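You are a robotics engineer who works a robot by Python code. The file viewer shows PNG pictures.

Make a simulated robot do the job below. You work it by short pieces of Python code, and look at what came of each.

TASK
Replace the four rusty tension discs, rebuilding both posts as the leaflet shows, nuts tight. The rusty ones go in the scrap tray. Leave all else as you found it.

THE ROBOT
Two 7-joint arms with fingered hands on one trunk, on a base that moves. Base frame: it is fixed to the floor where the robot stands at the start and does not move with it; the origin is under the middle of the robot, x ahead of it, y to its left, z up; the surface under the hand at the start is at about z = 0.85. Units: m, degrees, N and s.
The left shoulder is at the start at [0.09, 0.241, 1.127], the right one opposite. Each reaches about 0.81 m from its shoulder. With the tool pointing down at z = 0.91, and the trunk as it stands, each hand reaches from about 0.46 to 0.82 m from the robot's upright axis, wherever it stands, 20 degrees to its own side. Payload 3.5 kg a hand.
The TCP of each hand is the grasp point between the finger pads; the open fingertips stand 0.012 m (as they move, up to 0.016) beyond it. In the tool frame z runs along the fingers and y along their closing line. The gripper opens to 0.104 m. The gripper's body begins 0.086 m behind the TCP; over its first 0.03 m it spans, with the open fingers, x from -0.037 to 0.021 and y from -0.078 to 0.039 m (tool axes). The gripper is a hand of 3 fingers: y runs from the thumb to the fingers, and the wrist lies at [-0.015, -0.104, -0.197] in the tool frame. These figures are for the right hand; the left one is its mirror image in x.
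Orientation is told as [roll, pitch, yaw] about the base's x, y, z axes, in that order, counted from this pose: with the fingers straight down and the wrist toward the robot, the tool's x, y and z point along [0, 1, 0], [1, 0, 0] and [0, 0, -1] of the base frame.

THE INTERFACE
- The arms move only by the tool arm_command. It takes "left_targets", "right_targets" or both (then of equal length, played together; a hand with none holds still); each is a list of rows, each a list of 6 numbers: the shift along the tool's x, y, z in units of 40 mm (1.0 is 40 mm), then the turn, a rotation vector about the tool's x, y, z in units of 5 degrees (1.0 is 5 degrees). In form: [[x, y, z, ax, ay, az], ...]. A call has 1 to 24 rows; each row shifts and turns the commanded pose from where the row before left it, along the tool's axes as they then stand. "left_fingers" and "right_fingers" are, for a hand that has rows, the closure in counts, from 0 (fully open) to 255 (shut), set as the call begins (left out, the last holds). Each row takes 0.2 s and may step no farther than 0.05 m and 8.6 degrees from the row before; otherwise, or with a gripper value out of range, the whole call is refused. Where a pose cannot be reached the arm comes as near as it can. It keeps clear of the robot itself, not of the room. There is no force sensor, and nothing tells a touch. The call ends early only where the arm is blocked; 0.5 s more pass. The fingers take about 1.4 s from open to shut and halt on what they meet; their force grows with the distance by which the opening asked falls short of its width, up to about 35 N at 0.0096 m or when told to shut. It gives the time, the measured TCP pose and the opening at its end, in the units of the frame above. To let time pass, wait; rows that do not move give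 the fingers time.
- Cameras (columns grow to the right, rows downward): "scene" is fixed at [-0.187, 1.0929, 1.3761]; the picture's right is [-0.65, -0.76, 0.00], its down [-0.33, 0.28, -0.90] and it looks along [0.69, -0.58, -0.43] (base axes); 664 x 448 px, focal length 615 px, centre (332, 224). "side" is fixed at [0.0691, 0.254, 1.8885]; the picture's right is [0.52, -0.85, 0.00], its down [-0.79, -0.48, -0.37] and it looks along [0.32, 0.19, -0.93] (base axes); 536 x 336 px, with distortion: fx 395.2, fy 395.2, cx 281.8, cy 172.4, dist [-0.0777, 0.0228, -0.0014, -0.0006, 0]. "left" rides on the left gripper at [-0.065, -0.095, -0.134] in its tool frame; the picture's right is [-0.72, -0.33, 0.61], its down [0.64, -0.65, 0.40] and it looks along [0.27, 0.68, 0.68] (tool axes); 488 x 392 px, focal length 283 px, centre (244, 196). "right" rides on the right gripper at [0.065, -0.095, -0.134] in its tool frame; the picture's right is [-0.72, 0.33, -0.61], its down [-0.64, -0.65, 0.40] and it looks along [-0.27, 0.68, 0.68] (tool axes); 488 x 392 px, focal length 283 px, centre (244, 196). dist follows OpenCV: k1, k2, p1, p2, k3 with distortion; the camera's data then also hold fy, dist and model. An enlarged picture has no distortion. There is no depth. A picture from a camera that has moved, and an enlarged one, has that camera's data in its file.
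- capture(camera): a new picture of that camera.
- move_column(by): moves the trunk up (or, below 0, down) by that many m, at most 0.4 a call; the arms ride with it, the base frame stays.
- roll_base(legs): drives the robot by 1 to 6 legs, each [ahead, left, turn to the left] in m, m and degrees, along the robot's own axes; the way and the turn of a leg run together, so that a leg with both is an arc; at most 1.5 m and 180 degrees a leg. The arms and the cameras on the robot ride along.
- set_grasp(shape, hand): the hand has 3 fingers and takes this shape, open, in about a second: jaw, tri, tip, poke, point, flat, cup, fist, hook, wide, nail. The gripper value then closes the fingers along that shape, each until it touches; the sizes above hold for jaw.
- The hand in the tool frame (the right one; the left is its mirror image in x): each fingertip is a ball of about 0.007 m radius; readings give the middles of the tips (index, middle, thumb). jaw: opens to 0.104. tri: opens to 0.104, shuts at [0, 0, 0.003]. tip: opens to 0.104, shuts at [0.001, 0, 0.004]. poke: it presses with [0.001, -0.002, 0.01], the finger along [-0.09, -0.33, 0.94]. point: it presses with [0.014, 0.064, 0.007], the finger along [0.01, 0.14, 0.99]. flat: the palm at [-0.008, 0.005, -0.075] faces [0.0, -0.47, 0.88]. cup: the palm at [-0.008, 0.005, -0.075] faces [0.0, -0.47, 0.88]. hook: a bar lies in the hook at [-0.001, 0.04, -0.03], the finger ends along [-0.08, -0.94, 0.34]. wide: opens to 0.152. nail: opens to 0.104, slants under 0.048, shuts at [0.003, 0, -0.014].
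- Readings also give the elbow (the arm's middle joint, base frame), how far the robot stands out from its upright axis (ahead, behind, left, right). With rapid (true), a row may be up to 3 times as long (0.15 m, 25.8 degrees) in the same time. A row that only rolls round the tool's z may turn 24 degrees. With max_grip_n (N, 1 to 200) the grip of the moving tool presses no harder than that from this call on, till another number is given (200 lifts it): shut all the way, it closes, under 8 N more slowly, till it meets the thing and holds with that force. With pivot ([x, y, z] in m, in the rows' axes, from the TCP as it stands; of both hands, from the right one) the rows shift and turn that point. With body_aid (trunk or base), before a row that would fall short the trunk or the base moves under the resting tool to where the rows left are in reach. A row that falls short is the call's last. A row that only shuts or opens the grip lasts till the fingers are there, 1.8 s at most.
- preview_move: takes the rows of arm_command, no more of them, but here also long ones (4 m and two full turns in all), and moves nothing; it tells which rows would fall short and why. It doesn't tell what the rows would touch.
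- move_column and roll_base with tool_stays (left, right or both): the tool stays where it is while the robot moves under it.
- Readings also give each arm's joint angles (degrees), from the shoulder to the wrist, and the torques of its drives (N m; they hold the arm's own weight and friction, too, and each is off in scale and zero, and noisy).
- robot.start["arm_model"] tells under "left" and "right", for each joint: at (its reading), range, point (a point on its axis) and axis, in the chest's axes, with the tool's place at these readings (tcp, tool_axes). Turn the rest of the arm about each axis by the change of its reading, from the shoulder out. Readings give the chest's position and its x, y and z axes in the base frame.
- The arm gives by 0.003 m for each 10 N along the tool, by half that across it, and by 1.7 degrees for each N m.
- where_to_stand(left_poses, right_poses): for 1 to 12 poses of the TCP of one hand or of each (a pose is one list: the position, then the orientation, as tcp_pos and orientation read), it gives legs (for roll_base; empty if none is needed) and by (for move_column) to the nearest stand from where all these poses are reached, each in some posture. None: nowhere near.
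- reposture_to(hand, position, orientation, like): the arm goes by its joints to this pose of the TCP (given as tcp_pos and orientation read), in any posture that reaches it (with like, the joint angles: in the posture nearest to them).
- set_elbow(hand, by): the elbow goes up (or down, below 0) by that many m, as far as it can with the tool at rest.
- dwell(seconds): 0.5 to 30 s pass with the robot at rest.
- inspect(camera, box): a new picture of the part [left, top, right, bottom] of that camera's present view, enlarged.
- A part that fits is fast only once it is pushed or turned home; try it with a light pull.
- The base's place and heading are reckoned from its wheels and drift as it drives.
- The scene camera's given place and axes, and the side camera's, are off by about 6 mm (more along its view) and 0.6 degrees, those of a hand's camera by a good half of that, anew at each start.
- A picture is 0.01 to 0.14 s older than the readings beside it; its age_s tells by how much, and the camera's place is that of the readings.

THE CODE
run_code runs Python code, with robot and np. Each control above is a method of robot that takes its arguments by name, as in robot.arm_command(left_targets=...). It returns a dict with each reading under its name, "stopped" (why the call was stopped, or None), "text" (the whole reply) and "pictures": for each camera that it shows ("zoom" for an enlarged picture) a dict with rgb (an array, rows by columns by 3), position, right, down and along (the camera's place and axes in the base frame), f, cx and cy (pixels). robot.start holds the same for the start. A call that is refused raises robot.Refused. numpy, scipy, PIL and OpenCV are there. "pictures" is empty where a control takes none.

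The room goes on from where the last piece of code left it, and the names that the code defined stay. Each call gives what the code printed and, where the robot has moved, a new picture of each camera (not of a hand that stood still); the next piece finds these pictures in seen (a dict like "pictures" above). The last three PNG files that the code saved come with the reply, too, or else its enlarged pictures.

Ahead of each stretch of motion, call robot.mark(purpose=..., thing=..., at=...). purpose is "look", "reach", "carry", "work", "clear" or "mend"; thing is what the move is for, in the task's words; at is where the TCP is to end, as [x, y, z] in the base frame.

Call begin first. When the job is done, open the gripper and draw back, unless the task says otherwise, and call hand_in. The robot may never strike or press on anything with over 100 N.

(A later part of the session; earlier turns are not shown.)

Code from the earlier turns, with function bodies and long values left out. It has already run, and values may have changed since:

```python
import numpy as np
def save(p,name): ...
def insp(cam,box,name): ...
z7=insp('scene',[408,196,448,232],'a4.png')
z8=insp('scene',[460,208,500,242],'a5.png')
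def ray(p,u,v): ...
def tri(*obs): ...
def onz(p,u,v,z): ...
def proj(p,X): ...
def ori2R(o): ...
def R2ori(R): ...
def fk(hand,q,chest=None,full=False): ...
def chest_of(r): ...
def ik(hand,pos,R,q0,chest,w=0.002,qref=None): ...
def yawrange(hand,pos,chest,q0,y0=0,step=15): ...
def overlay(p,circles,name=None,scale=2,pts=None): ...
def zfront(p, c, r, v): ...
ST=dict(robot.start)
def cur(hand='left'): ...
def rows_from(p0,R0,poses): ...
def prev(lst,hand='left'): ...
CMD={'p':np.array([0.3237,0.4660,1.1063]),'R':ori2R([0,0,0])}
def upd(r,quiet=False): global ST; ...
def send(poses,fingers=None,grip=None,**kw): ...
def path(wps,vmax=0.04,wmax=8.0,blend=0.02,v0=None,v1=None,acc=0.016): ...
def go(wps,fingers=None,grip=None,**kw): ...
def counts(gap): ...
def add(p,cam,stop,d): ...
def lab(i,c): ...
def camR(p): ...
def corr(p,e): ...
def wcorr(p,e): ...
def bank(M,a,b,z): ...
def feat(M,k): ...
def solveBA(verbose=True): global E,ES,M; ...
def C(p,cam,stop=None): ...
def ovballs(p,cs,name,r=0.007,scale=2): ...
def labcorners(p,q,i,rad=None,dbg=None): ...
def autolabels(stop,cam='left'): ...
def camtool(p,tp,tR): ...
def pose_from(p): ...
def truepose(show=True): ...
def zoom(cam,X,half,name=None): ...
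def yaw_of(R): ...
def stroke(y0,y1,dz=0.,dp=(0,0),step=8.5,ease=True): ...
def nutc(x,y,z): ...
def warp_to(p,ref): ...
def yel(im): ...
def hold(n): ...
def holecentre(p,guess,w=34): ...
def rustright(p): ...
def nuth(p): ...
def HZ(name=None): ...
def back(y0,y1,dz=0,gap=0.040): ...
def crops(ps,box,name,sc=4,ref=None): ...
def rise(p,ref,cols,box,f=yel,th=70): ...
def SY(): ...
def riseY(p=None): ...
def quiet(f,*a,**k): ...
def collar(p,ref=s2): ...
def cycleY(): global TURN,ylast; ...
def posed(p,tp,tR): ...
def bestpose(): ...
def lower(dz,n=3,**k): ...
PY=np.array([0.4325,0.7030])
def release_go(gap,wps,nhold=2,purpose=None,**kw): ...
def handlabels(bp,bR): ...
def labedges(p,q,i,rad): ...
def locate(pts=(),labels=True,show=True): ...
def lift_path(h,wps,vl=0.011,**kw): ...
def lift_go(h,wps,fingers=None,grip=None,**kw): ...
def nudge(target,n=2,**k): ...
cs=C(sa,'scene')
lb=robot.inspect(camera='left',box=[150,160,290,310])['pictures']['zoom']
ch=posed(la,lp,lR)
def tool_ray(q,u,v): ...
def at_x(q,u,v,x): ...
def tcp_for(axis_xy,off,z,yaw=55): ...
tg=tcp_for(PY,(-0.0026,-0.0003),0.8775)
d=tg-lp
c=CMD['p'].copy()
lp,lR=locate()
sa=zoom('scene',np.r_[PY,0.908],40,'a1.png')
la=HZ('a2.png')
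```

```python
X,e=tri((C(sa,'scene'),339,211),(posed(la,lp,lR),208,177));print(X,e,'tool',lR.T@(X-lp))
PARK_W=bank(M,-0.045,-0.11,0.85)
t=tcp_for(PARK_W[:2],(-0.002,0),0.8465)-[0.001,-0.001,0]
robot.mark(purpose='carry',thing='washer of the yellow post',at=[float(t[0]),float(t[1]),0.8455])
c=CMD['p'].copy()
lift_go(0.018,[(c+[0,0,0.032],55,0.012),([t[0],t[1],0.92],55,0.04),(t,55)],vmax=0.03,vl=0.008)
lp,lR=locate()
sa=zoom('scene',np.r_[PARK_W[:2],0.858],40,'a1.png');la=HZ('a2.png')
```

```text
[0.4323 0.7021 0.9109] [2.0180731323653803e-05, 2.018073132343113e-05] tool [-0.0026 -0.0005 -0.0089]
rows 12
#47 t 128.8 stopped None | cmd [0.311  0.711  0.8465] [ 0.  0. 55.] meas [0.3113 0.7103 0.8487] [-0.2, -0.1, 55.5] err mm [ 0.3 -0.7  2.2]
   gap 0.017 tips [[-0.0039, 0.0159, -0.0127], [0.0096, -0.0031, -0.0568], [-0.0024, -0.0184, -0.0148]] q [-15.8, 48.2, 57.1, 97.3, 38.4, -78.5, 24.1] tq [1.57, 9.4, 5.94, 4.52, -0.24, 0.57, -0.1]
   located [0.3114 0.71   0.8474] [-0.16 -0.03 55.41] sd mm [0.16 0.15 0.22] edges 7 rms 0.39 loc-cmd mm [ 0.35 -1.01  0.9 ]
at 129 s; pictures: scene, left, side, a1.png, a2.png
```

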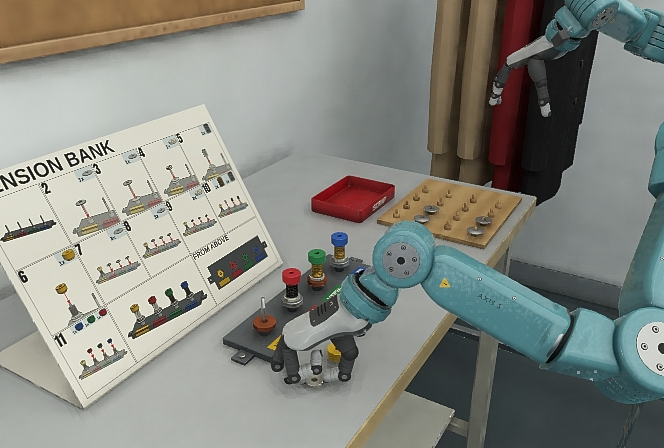

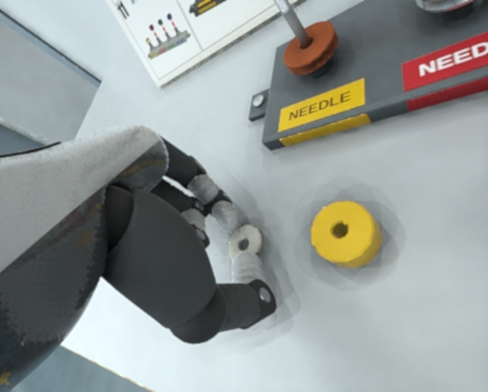

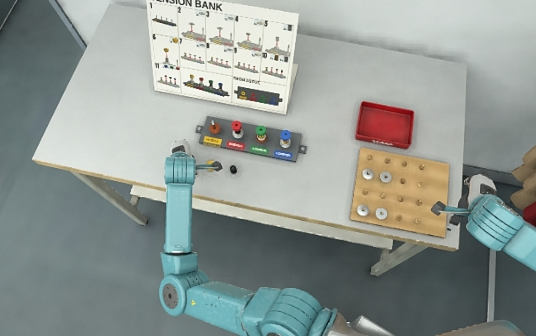

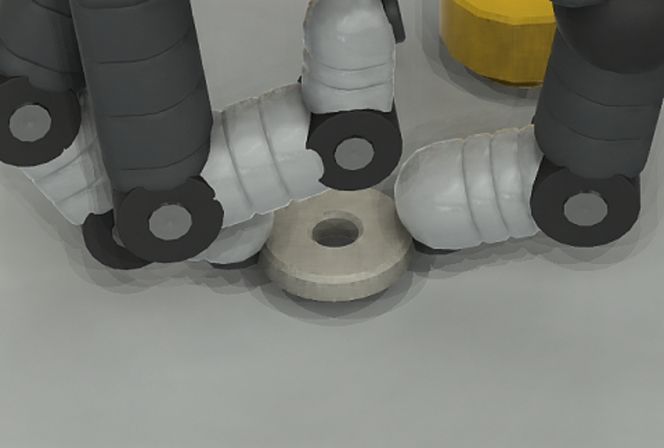

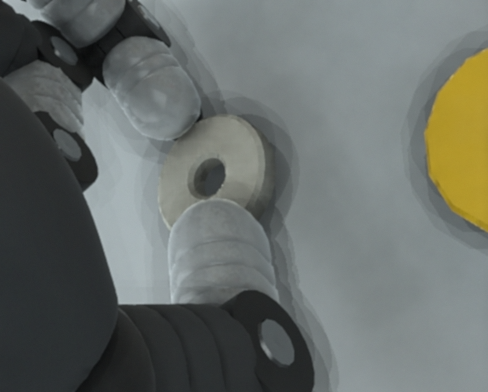

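```python
lower(0.0026)
lp,lR=locate();WASHY_LOC=lp.copy();WASHY_CMD=CMD['p'].copy()
sa=zoom('scene',np.r_[PARK_W[:2],0.858],40,'a3.png')
robot.mark(purpose='clear',thing='washer of the yellow post',at=[float(v) for v in lp])
send(hold(1),fingers=counts(0.034))
robot.mark(purpose='reach',thing='upper rusty disc of the yellow post',at=[0.4325,0.703,0.8842])
c=CMD['p'].copy()
go([(c+[0,0,0.07],55,0.045),([0.415,0.704,0.945],55)],vmax=0.035)
upd(robot.set_grasp(shape='tri',hand='left'))
ta=zoom('scene',[0.70,0.287,0.87],55,'a1.png');tb=zoom('side',[0.70,0.287,0.87],45,'a2.png')
```

```text
#48 t 129.7 stopped None | cmd [0.311  0.711  0.8439] [ 0.  0. 55.] meas [0.3113 0.71   0.8469] [-0.2, 0.0, 55.5] err mm [ 0.3 -1.   3. ]
   gap 0.017 tips [[-0.0039, 0.0159, -0.0127], [0.0096, -0.0031, -0.0568], [-0.0024, -0.0184, -0.0148]] q [-15.7, 48.2, 56.8, 97.0, 38.3, -78.2, 24.0] tq [1.94, 9.34, 6.05, 4.29, -0.29, 0.6, -0.08]
   located [0.3119 0.7105 0.8455] [-0.15  0.04 55.43] sd mm [0.16 0.15 0.22] edges 7 rms 0.43 loc-cmd mm [ 0.86 -0.48  1.62]
#49 t 130.9 stopped None | cmd [0.311  0.711  0.8439] [ 0.  0. 55.] meas [0.3113 0.7101 0.8471] [-0.2, -0.1, 55.5] err mm [ 0.3 -0.9  3.2]
   gap 0.0336 tips [[-0.0023, 0.0239, -0.0134], [0.0089, -0.0041, -0.0485], [-0.0009, -0.0246, -0.0149]] q [-15.7, 48.3, 56.9, 97.0, 38.3, -78.2, 24.0] tq [1.61, 9.22, 6.21, 4.66, -0.18, 0.57, -0.08]
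rows 8
#50 t 132.9 stopped None | cmd [0.415 0.704 0.945] [ 0.  0. 55.] meas [0.4166 0.7059 0.9488] [-0.1, 0.0, 55.5] err mm [1.6 1.9 3.8]
   gap 0.0336 tips [[-0.0023, 0.0239, -0.0134], [0.0089, -0.0041, -0.0485], [-0.0009, -0.0246, -0.0149]] q [-4.3, 74.3, 38.6, 86.3, 48.9, -81.5, 38.6] tq [5.01, 10.42, 7.3, 2.94, -0.45, 0.55, -0.09]
#51 t 133.8 stopped None | cmd [0.415 0.704 0.945] [ 0.  0. 55.] meas [0.4166 0.7059 0.9488] [-0.2, -0.1, 55.5] err mm [1.6 1.9 3.8]
   gap 0.0926 tips [[-0.0076, 0.0573, 0.0034], [0.0086, 0.053, 0.004], [-0.0009, -0.0576, 0.0022]] q [-4.4, 74.2, 38.8, 86.4, 48.8, -81.5, 38.6] tq [4.96, 10.33, 7.03, 2.61, -0.37, 0.53, -0.09]
at 134 s; pictures: scene, left, side, a3.png, a1.png, a2.png
```

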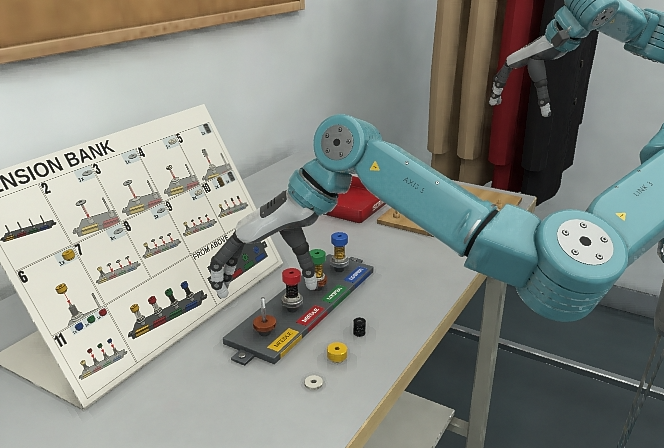

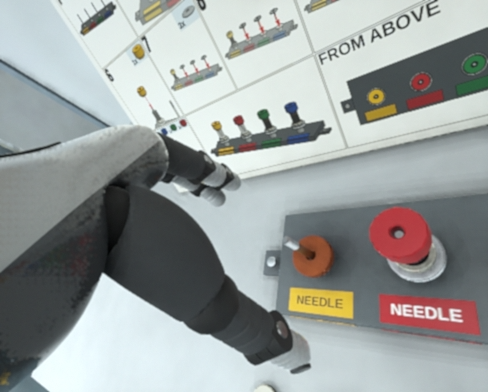

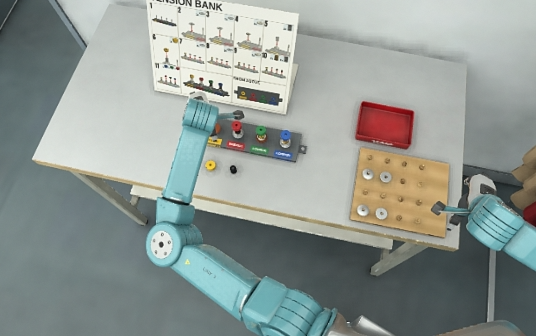

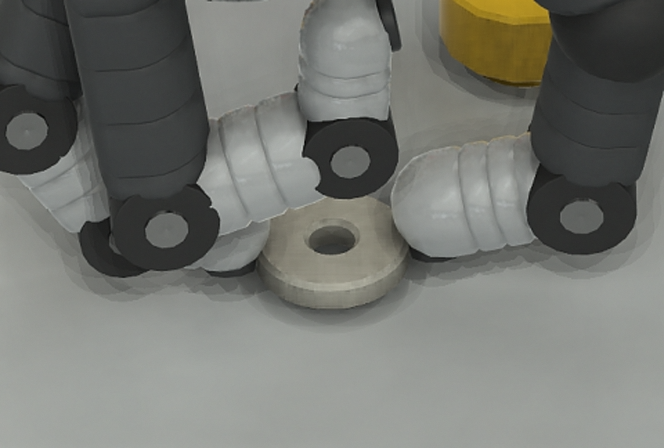

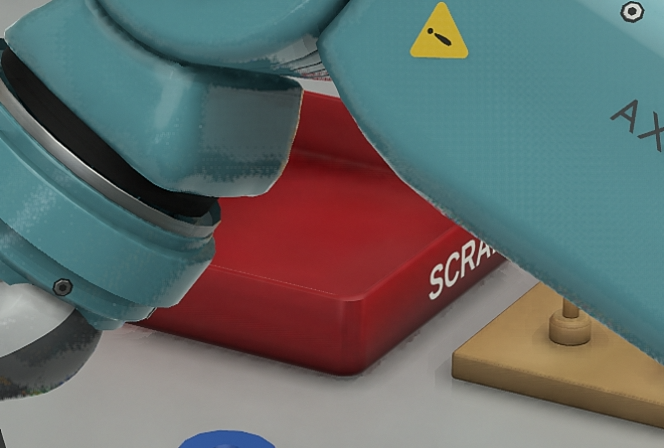

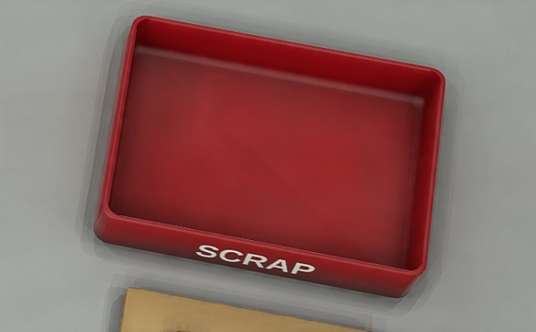

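```python
X,e=tri((C(ta,'scene'),349,299),(C(tb,'side'),103,213));print('FL top',X,e)
zt=X[2];TC=[onz(C(tb,'side'),*uv,zt) for uv in[(103,213),(423,274),(443,72),(136,18)]];print(np.array(TC));TRAY=np.mean(TC,0);print(TRAY,np.linalg.norm(TC[0]-TC[1]),np.linalg.norm(TC[1]-TC[2]))
BIAS=np.array([0.0012,-0.0007,0.0018])
c=CMD['p'].copy();t=np.r_[PY,0.8842]-BIAS
go([(t+[0,0,0.05],55,0.012),(t,55)],fingers=counts(0.044),vmax=0.012,acc=0.004)
lp,lR=locate();print('axis in tool',lR.T@(np.r_[PY,0.8812]-lp))
sa=zoom('scene',np.r_[PY,0.885],40,'a1.png');la=HZ('a2.png')
```

```text
FL top [0.6308 0.3415 0.8801] [0.0003741099727510195, 0.0003741099727509056]
[[0.6304 0.3413 0.8801]
 [0.683  0.1922 0.8801]
 [0.7927 0.2313 0.8801]
 [0.7391 0.3789 0.8801]]
[0.7113 0.2859 0.8801] 0.15808362058626385 0.11644634833181992
rows 8
#52 t 138.2 stopped None | cmd [0.4313 0.7037 0.8824] [ 0.  0. 55.] meas [0.4338 0.7016 0.8855] [-0.2, -0.1, 55.5] err mm [ 2.5 -2.1  3.1]
   gap 0.0446 tips [[-0.0089, 0.0284, 0.0037], [0.0089, 0.0296, 0.0039], [-0.0002, -0.0297, 0.0031]] q [-5.5, 75.3, 26.6, 83.3, 49.4, -69.7, 45.3] tq [5.23, 10.5, 7.49, 2.17, -0.44, 0.53, -0.08]
   located [0.4334 0.7028 0.8852] [-0.23 -0.05 55.39] sd mm [0.07 0.07 0.18] edges 6 rms 0.24 loc-cmd mm [ 2.06 -0.89  2.82]
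axis in tool [ 0.0008 -0.0003  0.004 ]
at 138 s; pictures: scene, left, side, a1.png, a2.png
```

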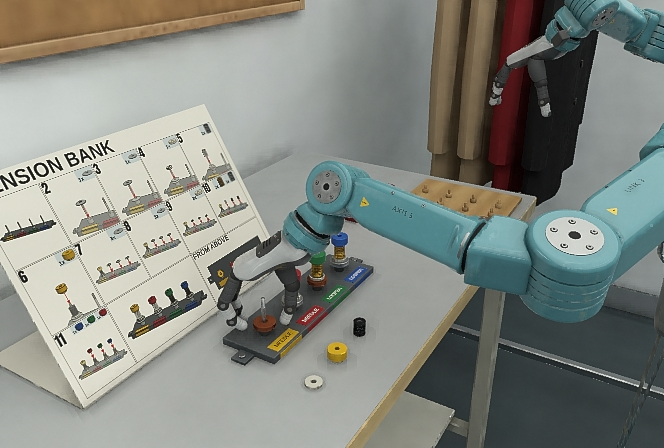

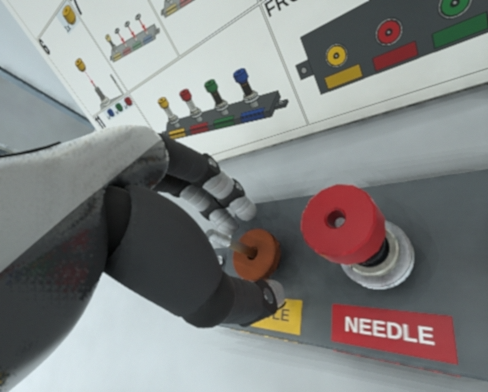

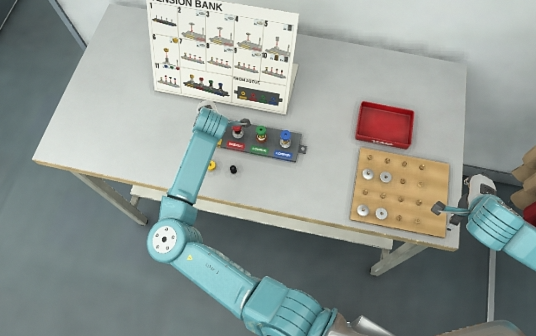

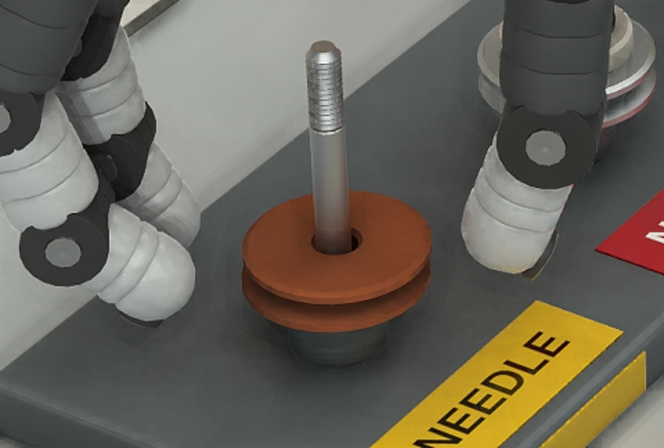

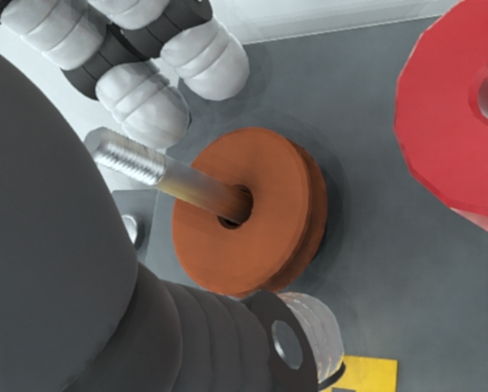

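```python
p=CMD['p']+[-0.0004,0.0,-0.0007]
send([(p,CMD['R'])]*4,fingers=counts(0.025),grip=6)
lp,lR=locate();print('axis in tool',lR.T@(np.r_[PY,0.8812]-lp))
sa=zoom('scene',np.r_[PY,0.885],40,'a3.png')
robot.mark(purpose='carry',thing='upper rusty disc of the yellow post',at=[0.70,0.29,0.869])
c=CMD['p'].copy()
send([(c+[0,0,z],CMD['R']) for z in(0.003,0.010,0.019,0.027)])
lp,lR=locate()
sa=zoom('scene',np.r_[PY,0.90],40,'a1.png');la=HZ('a2.png')
```

```text
#53 t 140.2 stopped None | cmd [0.4309 0.7037 0.8817] [ 0.  0. 55.] meas [0.4306 0.7037 0.8857] [-0.2, -0.1, 55.5] err mm [-0.3  0.   4. ]
   gap 0.026 tips [[-0.0087, 0.0189, 0.0035], [0.0091, 0.0197, 0.0037], [0.0002, -0.0223, 0.0034]] q [-5.7, 75.0, 27.0, 83.4, 49.2, -69.9, 45.2] tq [5.23, 10.36, 7.48, 2.2, -0.34, 0.49, -0.09]
   located [0.4324 0.7029 0.8847] [-0.16 -0.07 55.36] sd mm [0.06 0.07 0.17] edges 7 rms 0.29 loc-cmd mm [ 1.53 -0.75  2.99]
axis in tool [-0.      0.0001  0.0035]
#54 t 141.4 stopped None | cmd [0.4309 0.7037 0.9087] [ 0.  0. 55.] meas [0.4305 0.7028 0.9115] [-0.2, -0.1, 55.5] err mm [-0.4 -0.9  2.8]
   gap 0.026 tips [[-0.0087, 0.0189, 0.0035], [0.0077, 0.0194, 0.0043], [-0.0016, -0.0215, 0.0035]] q [-5.4, 75.9, 30.5, 84.1, 50.1, -73.5, 43.5] tq [5.8, 11.55, 7.36, 1.91, -0.15, 0.3, -0.11]
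   located [0.4315 0.7029 0.9105] [-0.21 -0.11 55.36] sd mm [0.09 0.09 0.21] edges 6 rms 0.29 loc-cmd mm [ 0.6  -0.81  1.8 ]
at 141 s; pictures: scene, left, side, a3.png, a1.png, a2.png
```

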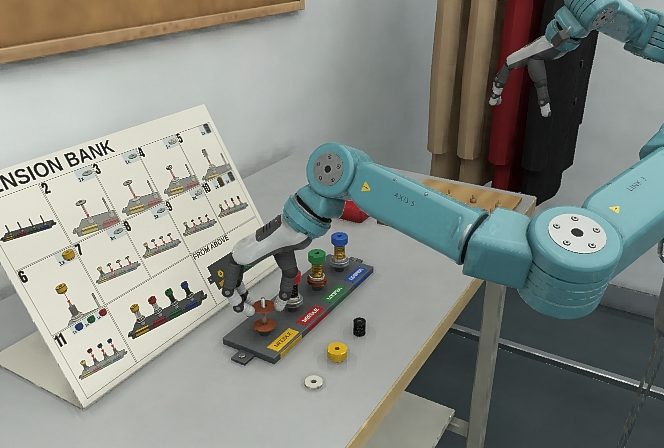

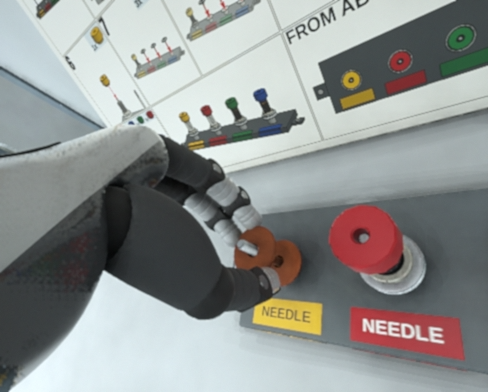

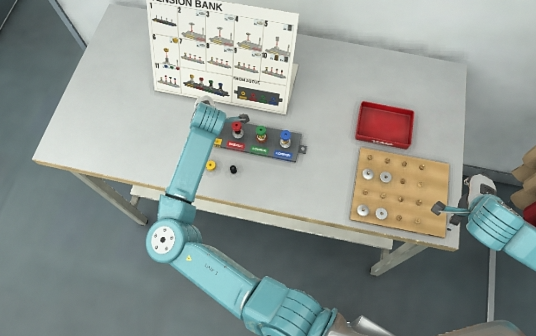

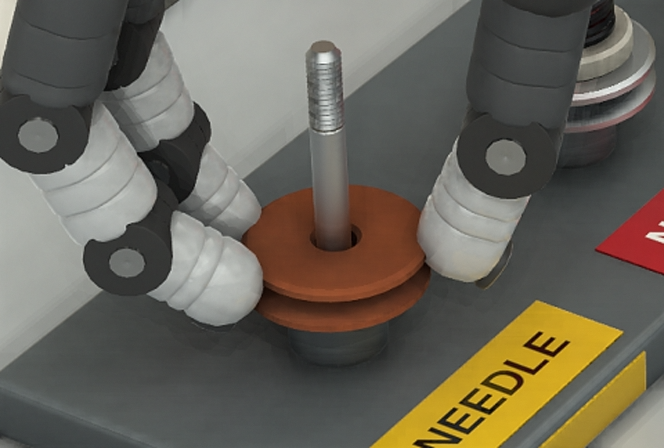

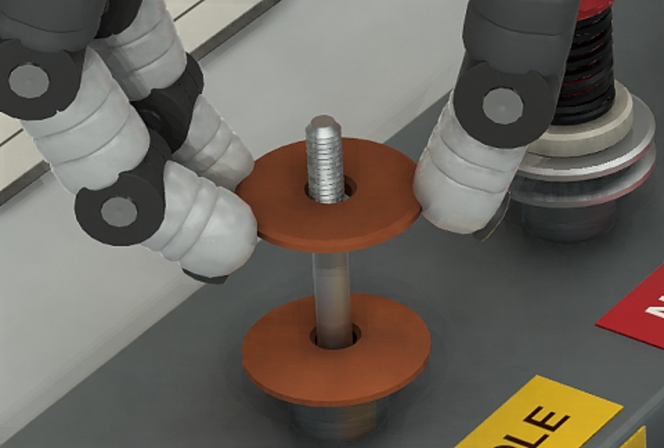

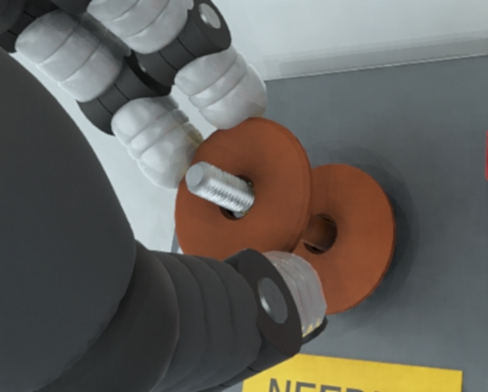

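```python
hh=M['h'];AV=np.array([np.sin(hh),-np.cos(hh),0]);BV=np.array([np.cos(hh),np.sin(hh),0])
def tray_pt(a,b,z): p=TRAY+a*AV+b*BV;p[2]=z;return p
def pv(ps): return robot.preview_move(left_targets=rows_from(CMD['p'],CMD['R'],ps))['text'].split('\n')[0]
c=CMD['p'].copy()
for yw in(15,5,-5):
    t=tray_pt(-0.045,-0.006,0.869)
    ps=lift_path(0.02,[(c+[0,0,0.06],55,0.03),([0.53,0.49,0.975],28,0.08),([t[0],t[1],0.955],yw,0.045),(t,yw)],vmax=0.045)
    print(yw,len(ps),pv(ps))
```

```text
15 19 every row is in reach
5 19 every row is in reach
-5 19 every row is in reach
at 141 s; pictures: scene, side
```

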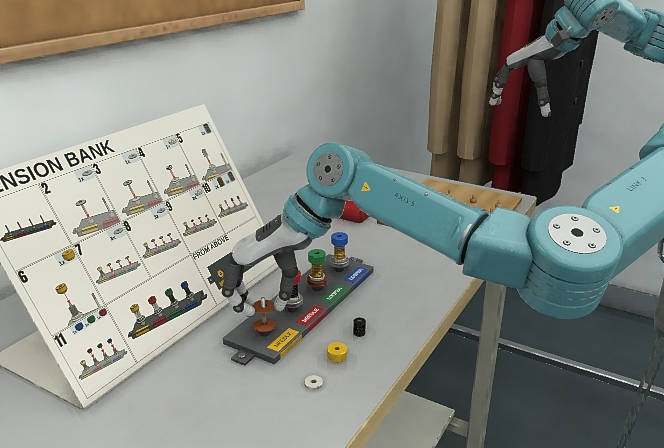

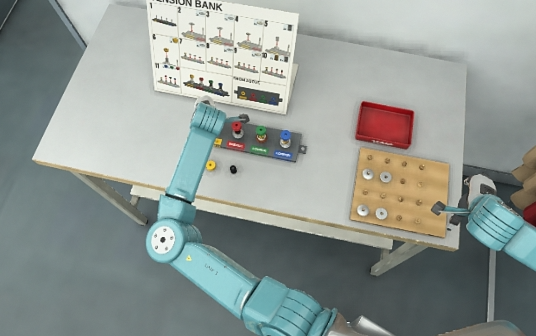

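```python
t=tray_pt(-0.043,-0.006,0.893)
lift_go(0.02,[(c+[0,0,0.06],55,0.03),([0.53,0.49,0.975],28,0.08),([t[0],t[1],0.955],12,0.045),(t,12)],vmax=0.045)
print(ST['left_elbow']);bp,bR=bestpose()
sa=zoom('scene',t-[0,0,0.01],55,'a1.png');dd=zoom('side',t,45,'a2.png');la=HZ('a3.png')
```

```text
rows 19
#55 t 145.5 stopped None | cmd [0.6914 0.3245 0.893 ] [ 0.  0. 12.] meas [0.6912 0.325  0.8951] [0.1, 0.0, 12.2] err mm [-0.2  0.5  2.1]
   gap 0.026 tips [[-0.0087, 0.0189, 0.0035], [0.0077, 0.0194, 0.0043], [-0.0016, -0.0215, 0.0035]] q [-56.2, 146.3, 40.0, 72.1, 87.6, -36.8, 57.5] tq [15.96, 1.01, 5.78, -4.97, -0.34, 0.4, -0.06]
[0.3402, 0.3912, 1.2031]
at 146 s; pictures: scene, left, side, a1.png, a2.png, a3.png
```

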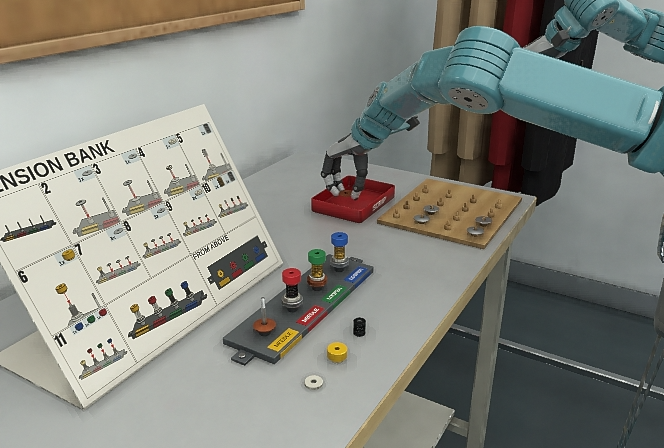

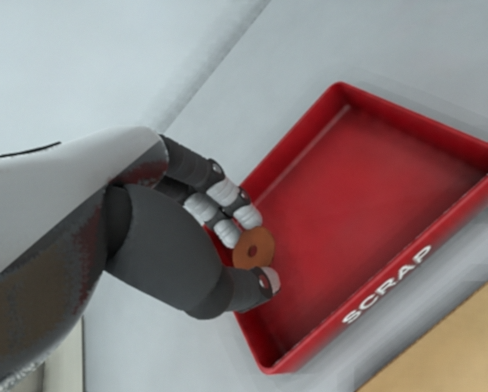

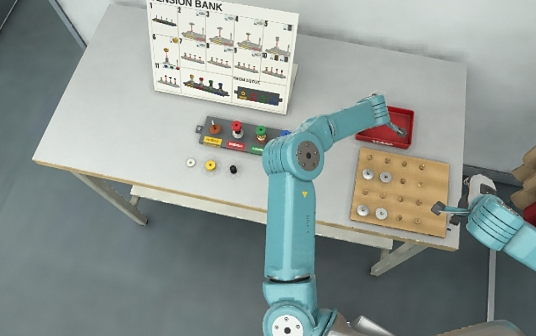

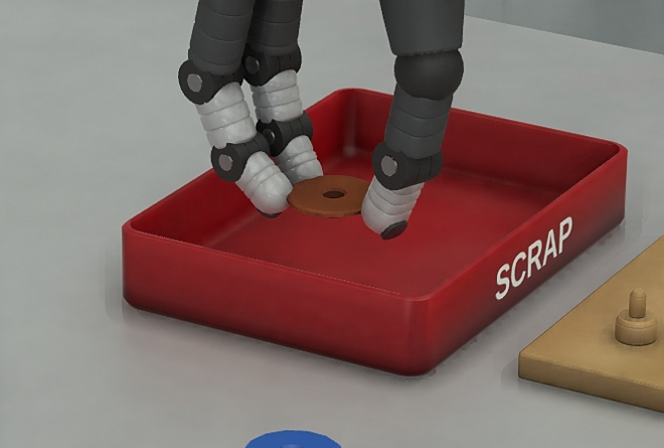

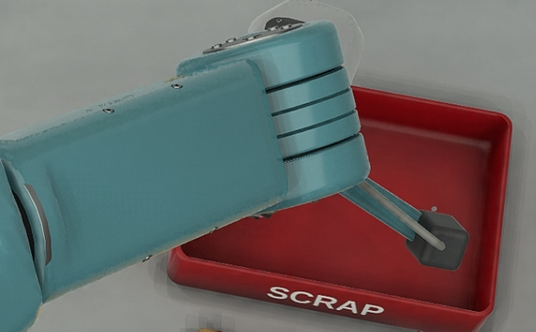

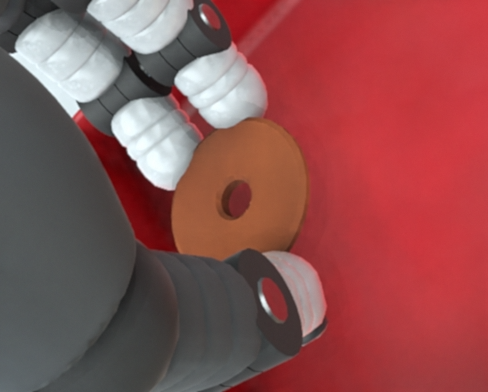

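```python
ps=path([(CMD['p']+[0,0,-0.025],12)],vmax=0.012);print(pv(ps))
send(ps)
sa=zoom('scene',t-[0,0,0.01],55,'a3.png')
robot.mark(purpose='clear',thing='upper rusty disc of the yellow post',at=[float(v) for v in CMD['p']])
send(hold(1),fingers=counts(0.042))
robot.mark(purpose='reach',thing='lower rusty disc of the yellow post',at=[0.4325,0.703,0.8782])
c=CMD['p'].copy();t2=np.r_[PY,0.8782]-np.array([0.0015,-0.0008,0.0022])
ps=path([(c+[0,0,0.095],12,0.05),([0.53,0.49,0.975],28,0.08),(t2+[0,0,0.09],55,0.035),(t2+[0,0,0.012],55)],vmax=0.045,v1=0.007)+[(t2+[0,0,z],ori2R([0,0,55])) for z in(0.006,0.002,0)]
print(len(ps),pv(ps));send(ps)
lp,lR=locate();print('axis in tool',lR.T@(np.r_[PY,0.875]-lp))
sa=zoom('scene',np.r_[PY,0.885],40,'a1.png');la=HZ('a2.png')
```

```text
every row is in reach
#56 t 146.6 stopped None | cmd [0.6914 0.3245 0.868 ] [ 0.  0. 12.] meas [0.6911 0.3246 0.8711] [0.1, 0.0, 12.2] err mm [-0.3  0.1  3.1]
   gap 0.026 tips [[-0.0087, 0.0189, 0.0035], [0.0077, 0.0194, 0.0043], [-0.0016, -0.0215, 0.0035]] q [-58.7, 147.1, 39.1, 71.6, 85.1, -34.4, 60.5] tq [15.99, 0.81, 5.76, -4.5, -0.37, 0.47, -0.02]
#57 t 147.9 stopped None | cmd [0.6914 0.3245 0.868 ] [ 0.  0. 12.] meas [0.691  0.3246 0.871 ] [0.1, 0.0, 12.2] err mm [-0.4  0.1  3. ]
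   gap 0.0408 tips [[-0.0091, 0.0275, 0.0039], [0.0083, 0.0286, 0.0046], [0.0, -0.0285, 0.0026]] q [-58.7, 147.0, 39.1, 71.6, 85.1, -34.4, 60.5] tq [16.59, 0.61, 5.61, -4.19, -0.28, 0.38, -0.1]
20 every row is in reach
#58 t 152.1 stopped None | cmd [0.431  0.7038 0.876 ] [ 0.  0. 55.] meas [0.4316 0.7024 0.8782] [0.2, -0.1, 55.1] err mm [ 0.6 -1.4  2.2]
   gap 0.0412 tips [[-0.0091, 0.0275, 0.0039], [0.0083, 0.0286, 0.0046], [0.0, -0.0285, 0.0026]] q [-3.0, 73.6, 24.8, 83.0, 47.6, -70.0, 44.2] tq [5.15, 10.47, 7.4, 2.33, -0.45, 0.52, -0.11]
   located [0.4327 0.7031 0.8778] [ 0.25 -0.04 55.06] sd mm [0.06 0.06 0.17] edges 6 rms 0.22 loc-cmd mm [ 1.71 -0.66  1.81]
axis in tool [ 0.0001 -0.0002  0.0028]
at 152 s; pictures: scene, left, side, a3.png, a1.png, a2.png
```

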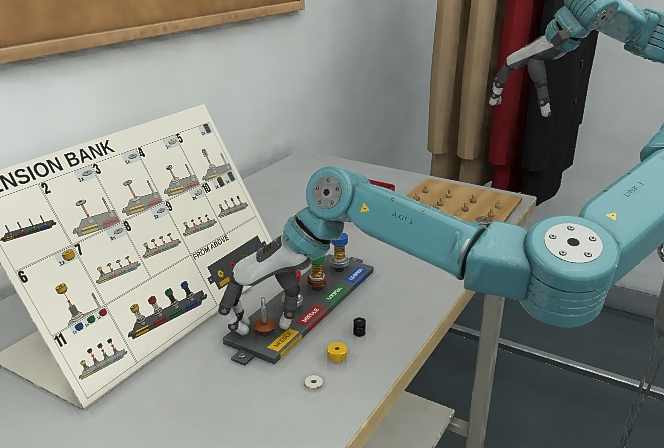

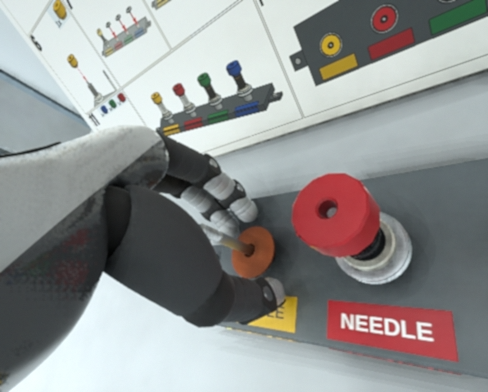

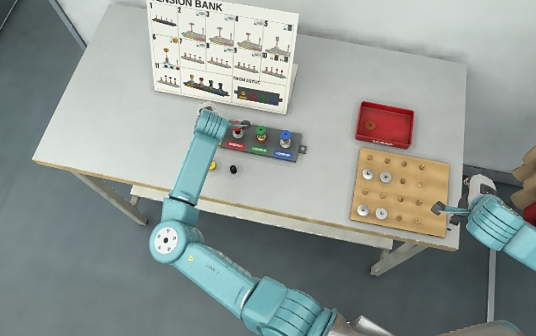

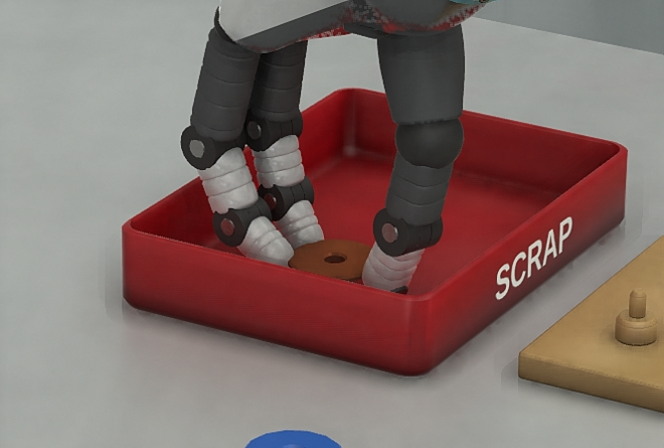

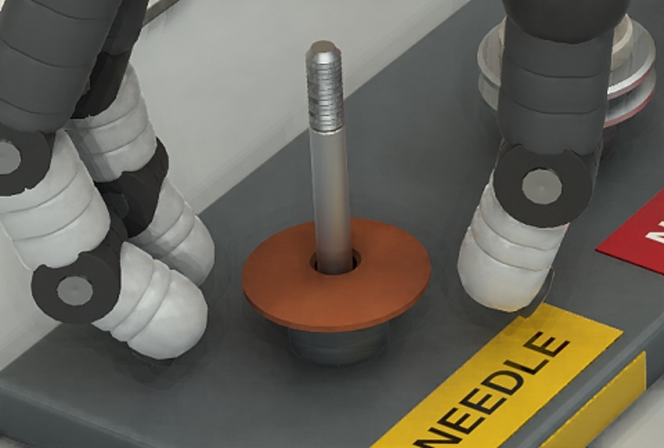

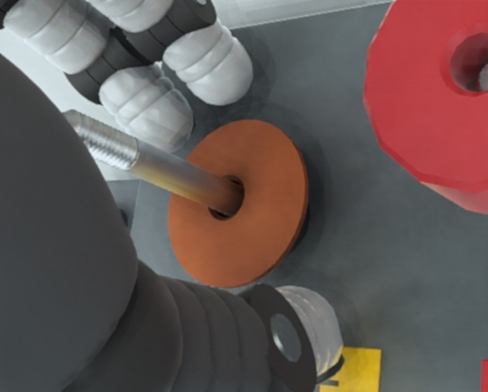

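```python
p=CMD['p']+[-0.0001,0.0,0.0012]
send([(p,CMD['R'])]*4,fingers=counts(0.025),grip=6)
lp,lR=locate();print('axis in tool',lR.T@(np.r_[PY,0.8756]-lp))
sa=zoom('scene',np.r_[PY,0.885],40,'a3.png')
robot.mark(purpose='carry',thing='lower rusty disc of the yellow post',at=[0.70,0.295,0.871])
c=CMD['p'].copy()
send([(c+[0,0,z],CMD['R']) for z in(0.003,0.011,0.022,0.032)])
lp,lR=locate()
sa=zoom('scene',np.r_[PY,0.90],40,'a1.png');la=HZ('a2.png')
```

```text
#59 t 153.3 stopped None | cmd [0.4309 0.7038 0.8772] [ 0.  0. 55.] meas [0.4319 0.703  0.8794] [0.2, -0.1, 55.1] err mm [ 1.  -0.8  2.2]
   gap 0.0281 tips [[-0.0088, 0.0202, 0.0032], [0.0076, 0.0194, 0.0028], [0.0001, -0.0216, 0.0018]] q [-3.0, 73.7, 24.9, 83.0, 47.7, -70.1, 44.2] tq [5.67, 10.96, 7.52, 2.3, -0.44, 0.53, -0.09]
   located [0.4327 0.7031 0.8788] [ 0.19 -0.08 55.05] sd mm [0.06 0.06 0.17] edges 6 rms 0.2 loc-cmd mm [ 1.75 -0.71  1.64]
axis in tool [ 0.0001 -0.0002  0.0032]
#60 t 154.5 stopped None | cmd [0.4309 0.7038 0.9092] [ 0.  0. 55.] meas [0.4316 0.7018 0.9116] [0.2, -0.1, 55.1] err mm [ 0.7 -2.   2.4]
   gap 0.0273 tips [[-0.0088, 0.0202, 0.0032], [0.008, 0.0195, 0.0032], [0.0001, -0.0216, 0.0018]] q [-2.6, 75.4, 28.4, 84.0, 49.1, -74.4, 42.8] tq [6.38, 11.3, 7.03, 1.86, -0.35, 0.51, -0.14]
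   located [0.433  0.7019 0.9114] [ 0.23 -0.07 55.01] sd mm [0.09 0.09 0.21] edges 7 rms 0.31 loc-cmd mm [ 2.11 -1.87  2.22]
at 155 s; pictures: scene, left, side, a3.png, a1.png, a2.png
```

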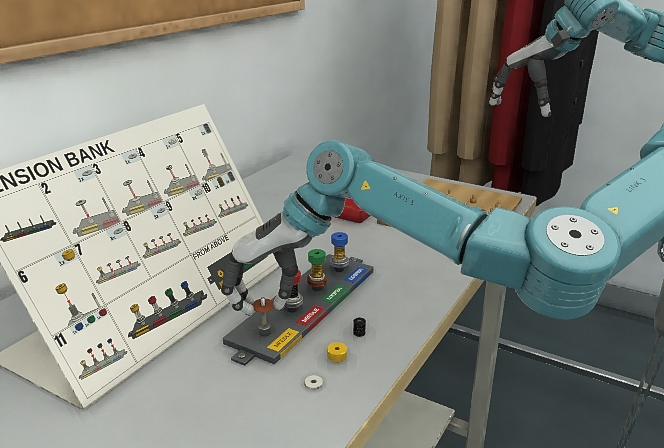

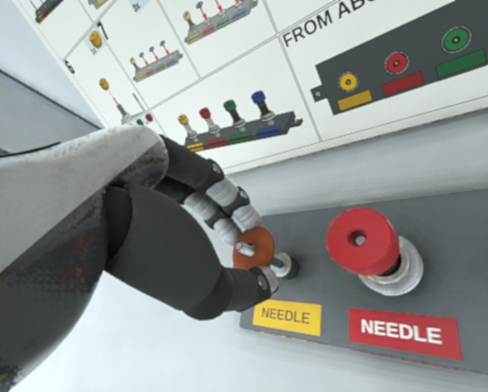

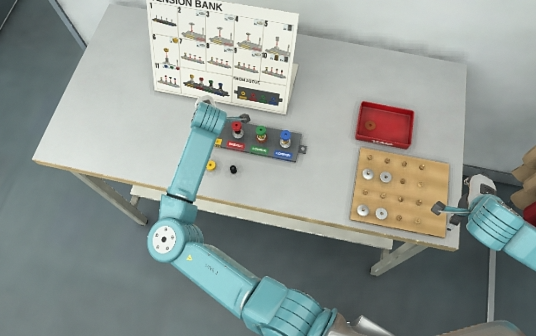

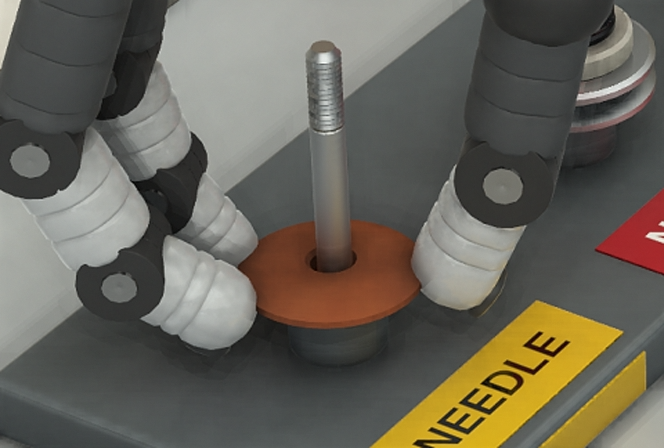

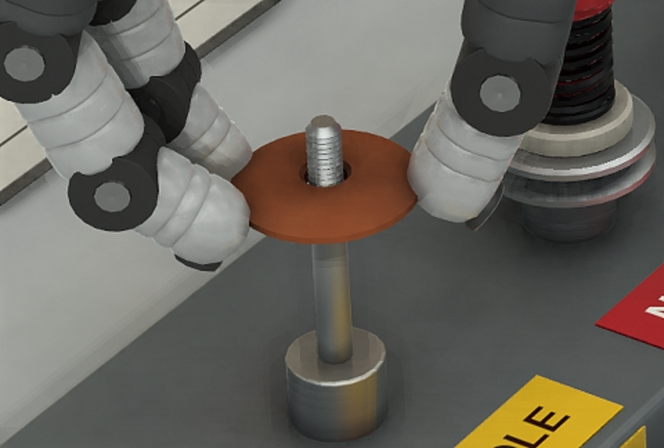

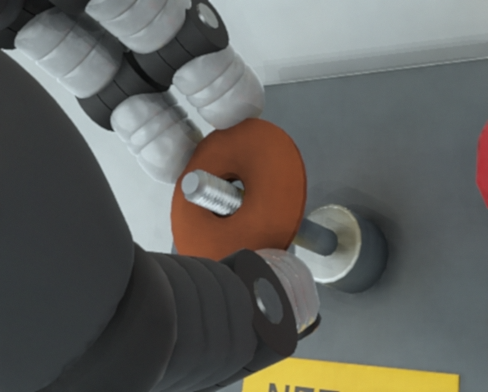

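```python
c7=C(z7,'scene');c8=C(z8,'scene')
for k in[(1,0),(1,1),(3,0),(3,1),(0,1),(2,0)]:print(k,feat(M,('P',*k)),proj(c7,feat(M,('P',*k))),proj(c8,feat(M,('P',*k))))
for n,cc,k,items in[('d1',c7,(1,0),[('rim bot',0.016,326),('rim top',0.016,319),('boss bot',0.007,350)]),('d2',c7,(1,1),[('rim bot',0.016,200),('top',0.0155,189),('boss bot',0.007,234)]),('d3',c8,(3,0),[('rim bot',0.016,353),('rim top',0.016,345),('boss bot',0.007,377)]),('d4',c8,(3,1),[('rim bot',0.016,209),('top',0.0155,197),('boss bot',0.007,246)]),('peg',c7,(2,0),[('boss top',0.006,388),('boss bot',0.007,425)])]:
    print(n,[(a,round(zfront(cc,feat(M,('P',*k)),r_,v),4)) for a,r_,v in items])
cc=[]
for k,z in[((1,0),0.8685),((1,1),0.8712)]:
    x,y,_=feat(M,('P',*k));cc+=[(x,y,z,0.016),(x,y,0.8764,0.0015),(x,y,0.859,0.007)]
overlay(c7,cc,'a1.png')
c=CMD['p'].copy()
for yw in(12,5,-5):
    t=tray_pt(-0.008,-0.008,0.868)
    ps=lift_path(0.018,[(c+[0,0,0.06],55,0.03),([0.53,0.49,0.975],25,0.08),([t[0],t[1],0.955],yw,0.045),(t,yw)],vmax=0.045)
    print(yw,len(ps),pv(ps))
```

```text
(1, 0) [0.5433 0.2575 0.8764] [257.6244 236.1469] [-431.8613   91.9425]
(1, 1) [0.5604 0.2104 0.8764] [377.9159 125.1527] [-304.4924  -25.5821]
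(3, 0) [0.4417 0.2207 0.8764] [926.0607 386.1263] [275.9026 250.7459]
(3, 1) [0.4588 0.1736 0.8764] [1029.3731  265.6314] [385.2933 123.1617]
(0, 1) [0.6112 0.2288 0.8764] [71.1646 59.0056] [-629.2914  -95.6209]
(2, 0) [0.4925 0.2391 0.8764] [584.8652 309.5711] [-85.3672 169.6866]
d1 [('rim bot', 0.8684), ('rim top', 0.8696), ('boss bot', 0.86)]
d2 [('rim bot', 0.8704), ('top', 0.8721), ('boss bot', 0.8603)]
d3 [('rim bot', 0.8682), ('rim top', 0.8694), ('boss bot', 0.8599)]
d4 [('rim bot', 0.8701), ('top', 0.8718), ('boss bot', 0.8598)]
peg [('boss top', 0.866), ('boss bot', 0.8601)]
12 20 every row is in reach
5 20 every row is in reach
-5 20 every row is in reach
at 155 s; pictures: scene, side, a1.png
```

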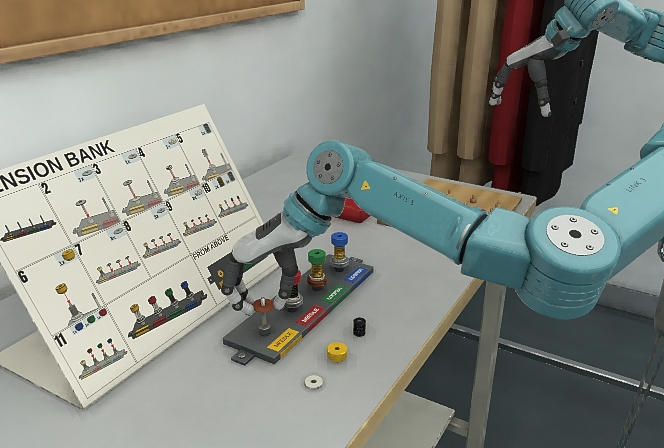

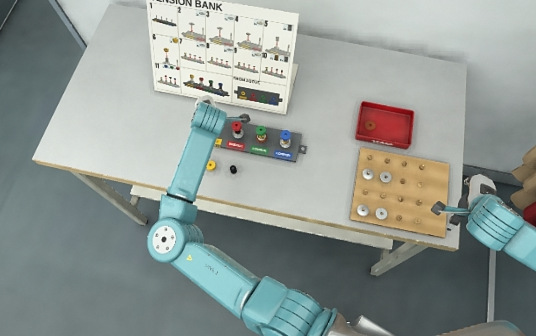

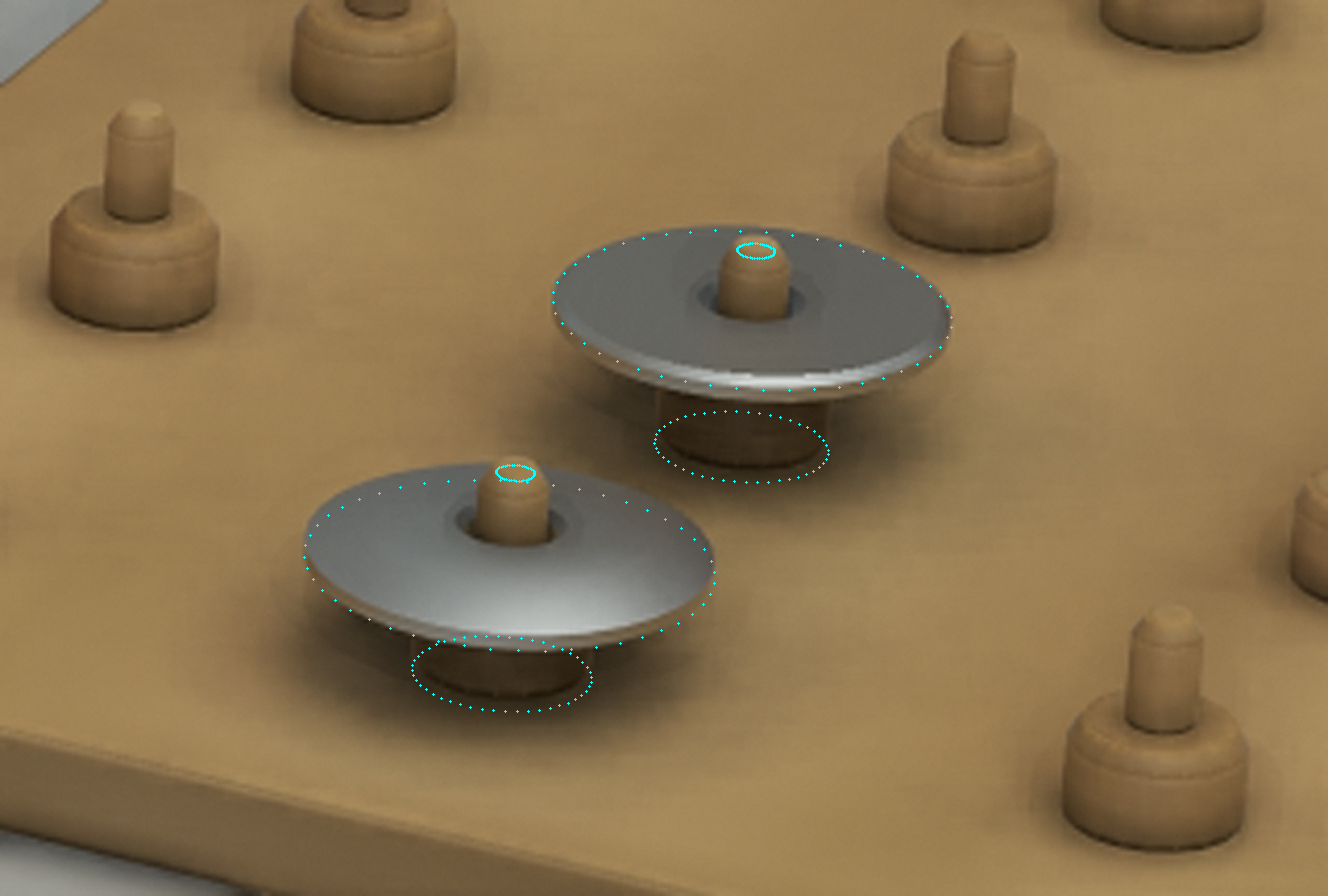

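```python
t=tray_pt(-0.008,-0.008,0.868)
lift_go(0.018,[(c+[0,0,0.06],55,0.03),([0.53,0.49,0.975],25,0.08),([t[0],t[1],0.955],8,0.045),(t,8)],vmax=0.045)
sa=zoom('scene',t-[0,0,0.01],55,'a3.png');la=HZ('a2.png')
assert 0.022<ST['left_finger_gap']<0.031
robot.mark(purpose='clear',thing='lower rusty disc of the yellow post',at=[float(v) for v in CMD['p']])
send(hold(1),fingers=counts(0.040))
D1=feat(M,('P',1,0));D2=feat(M,('P',1,1));D3=feat(M,('P',3,0));D4=feat(M,('P',3,1))
c=CMD['p'].copy();t2=np.r_[D1[:2],0.894]-np.array([0.0005,-0.0005,0.002])
ps=path([(c+[0,0,0.07],8,0.035),(t2+[0,0,0.045],18,0.03),(t2,18)],vmax=0.04);print(len(ps),pv(ps))
```

```text
rows 20
#61 t 159.0 stopped None | cmd [0.7011 0.2908 0.868 ] [0. 0. 8.] meas [0.7037 0.291  0.8702] [0.0, 0.2, 8.4] err mm [2.6 0.2 2.2]
   gap 0.0259 tips [[-0.0088, 0.0202, 0.0032], [0.0096, 0.0189, 0.004], [0.0001, -0.0216, 0.0018]] q [-66.5, 147.0, 53.7, 67.6, 80.1, -40.7, 54.9] tq [17.46, -0.34, 6.21, -3.04, -0.3, 0.39, -0.07]
#62 t 160.4 stopped None | cmd [0.7011 0.2908 0.868 ] [0. 0. 8.] meas [0.7036 0.2908 0.8702] [0.0, 0.2, 8.4] err mm [ 2.5 -0.   2.2]
   gap 0.0384 tips [[-0.0091, 0.0264, 0.0041], [0.0096, 0.0273, 0.0043], [0.0003, -0.0276, 0.0034]] q [-66.5, 147.1, 53.7, 67.6, 80.1, -40.8, 54.9] tq [16.8, 0.05, 6.34, -3.22, -0.32, 0.35, -0.04]
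10 every row is in reach
at 160 s; pictures: scene, left, side, a3.png, a2.png
```

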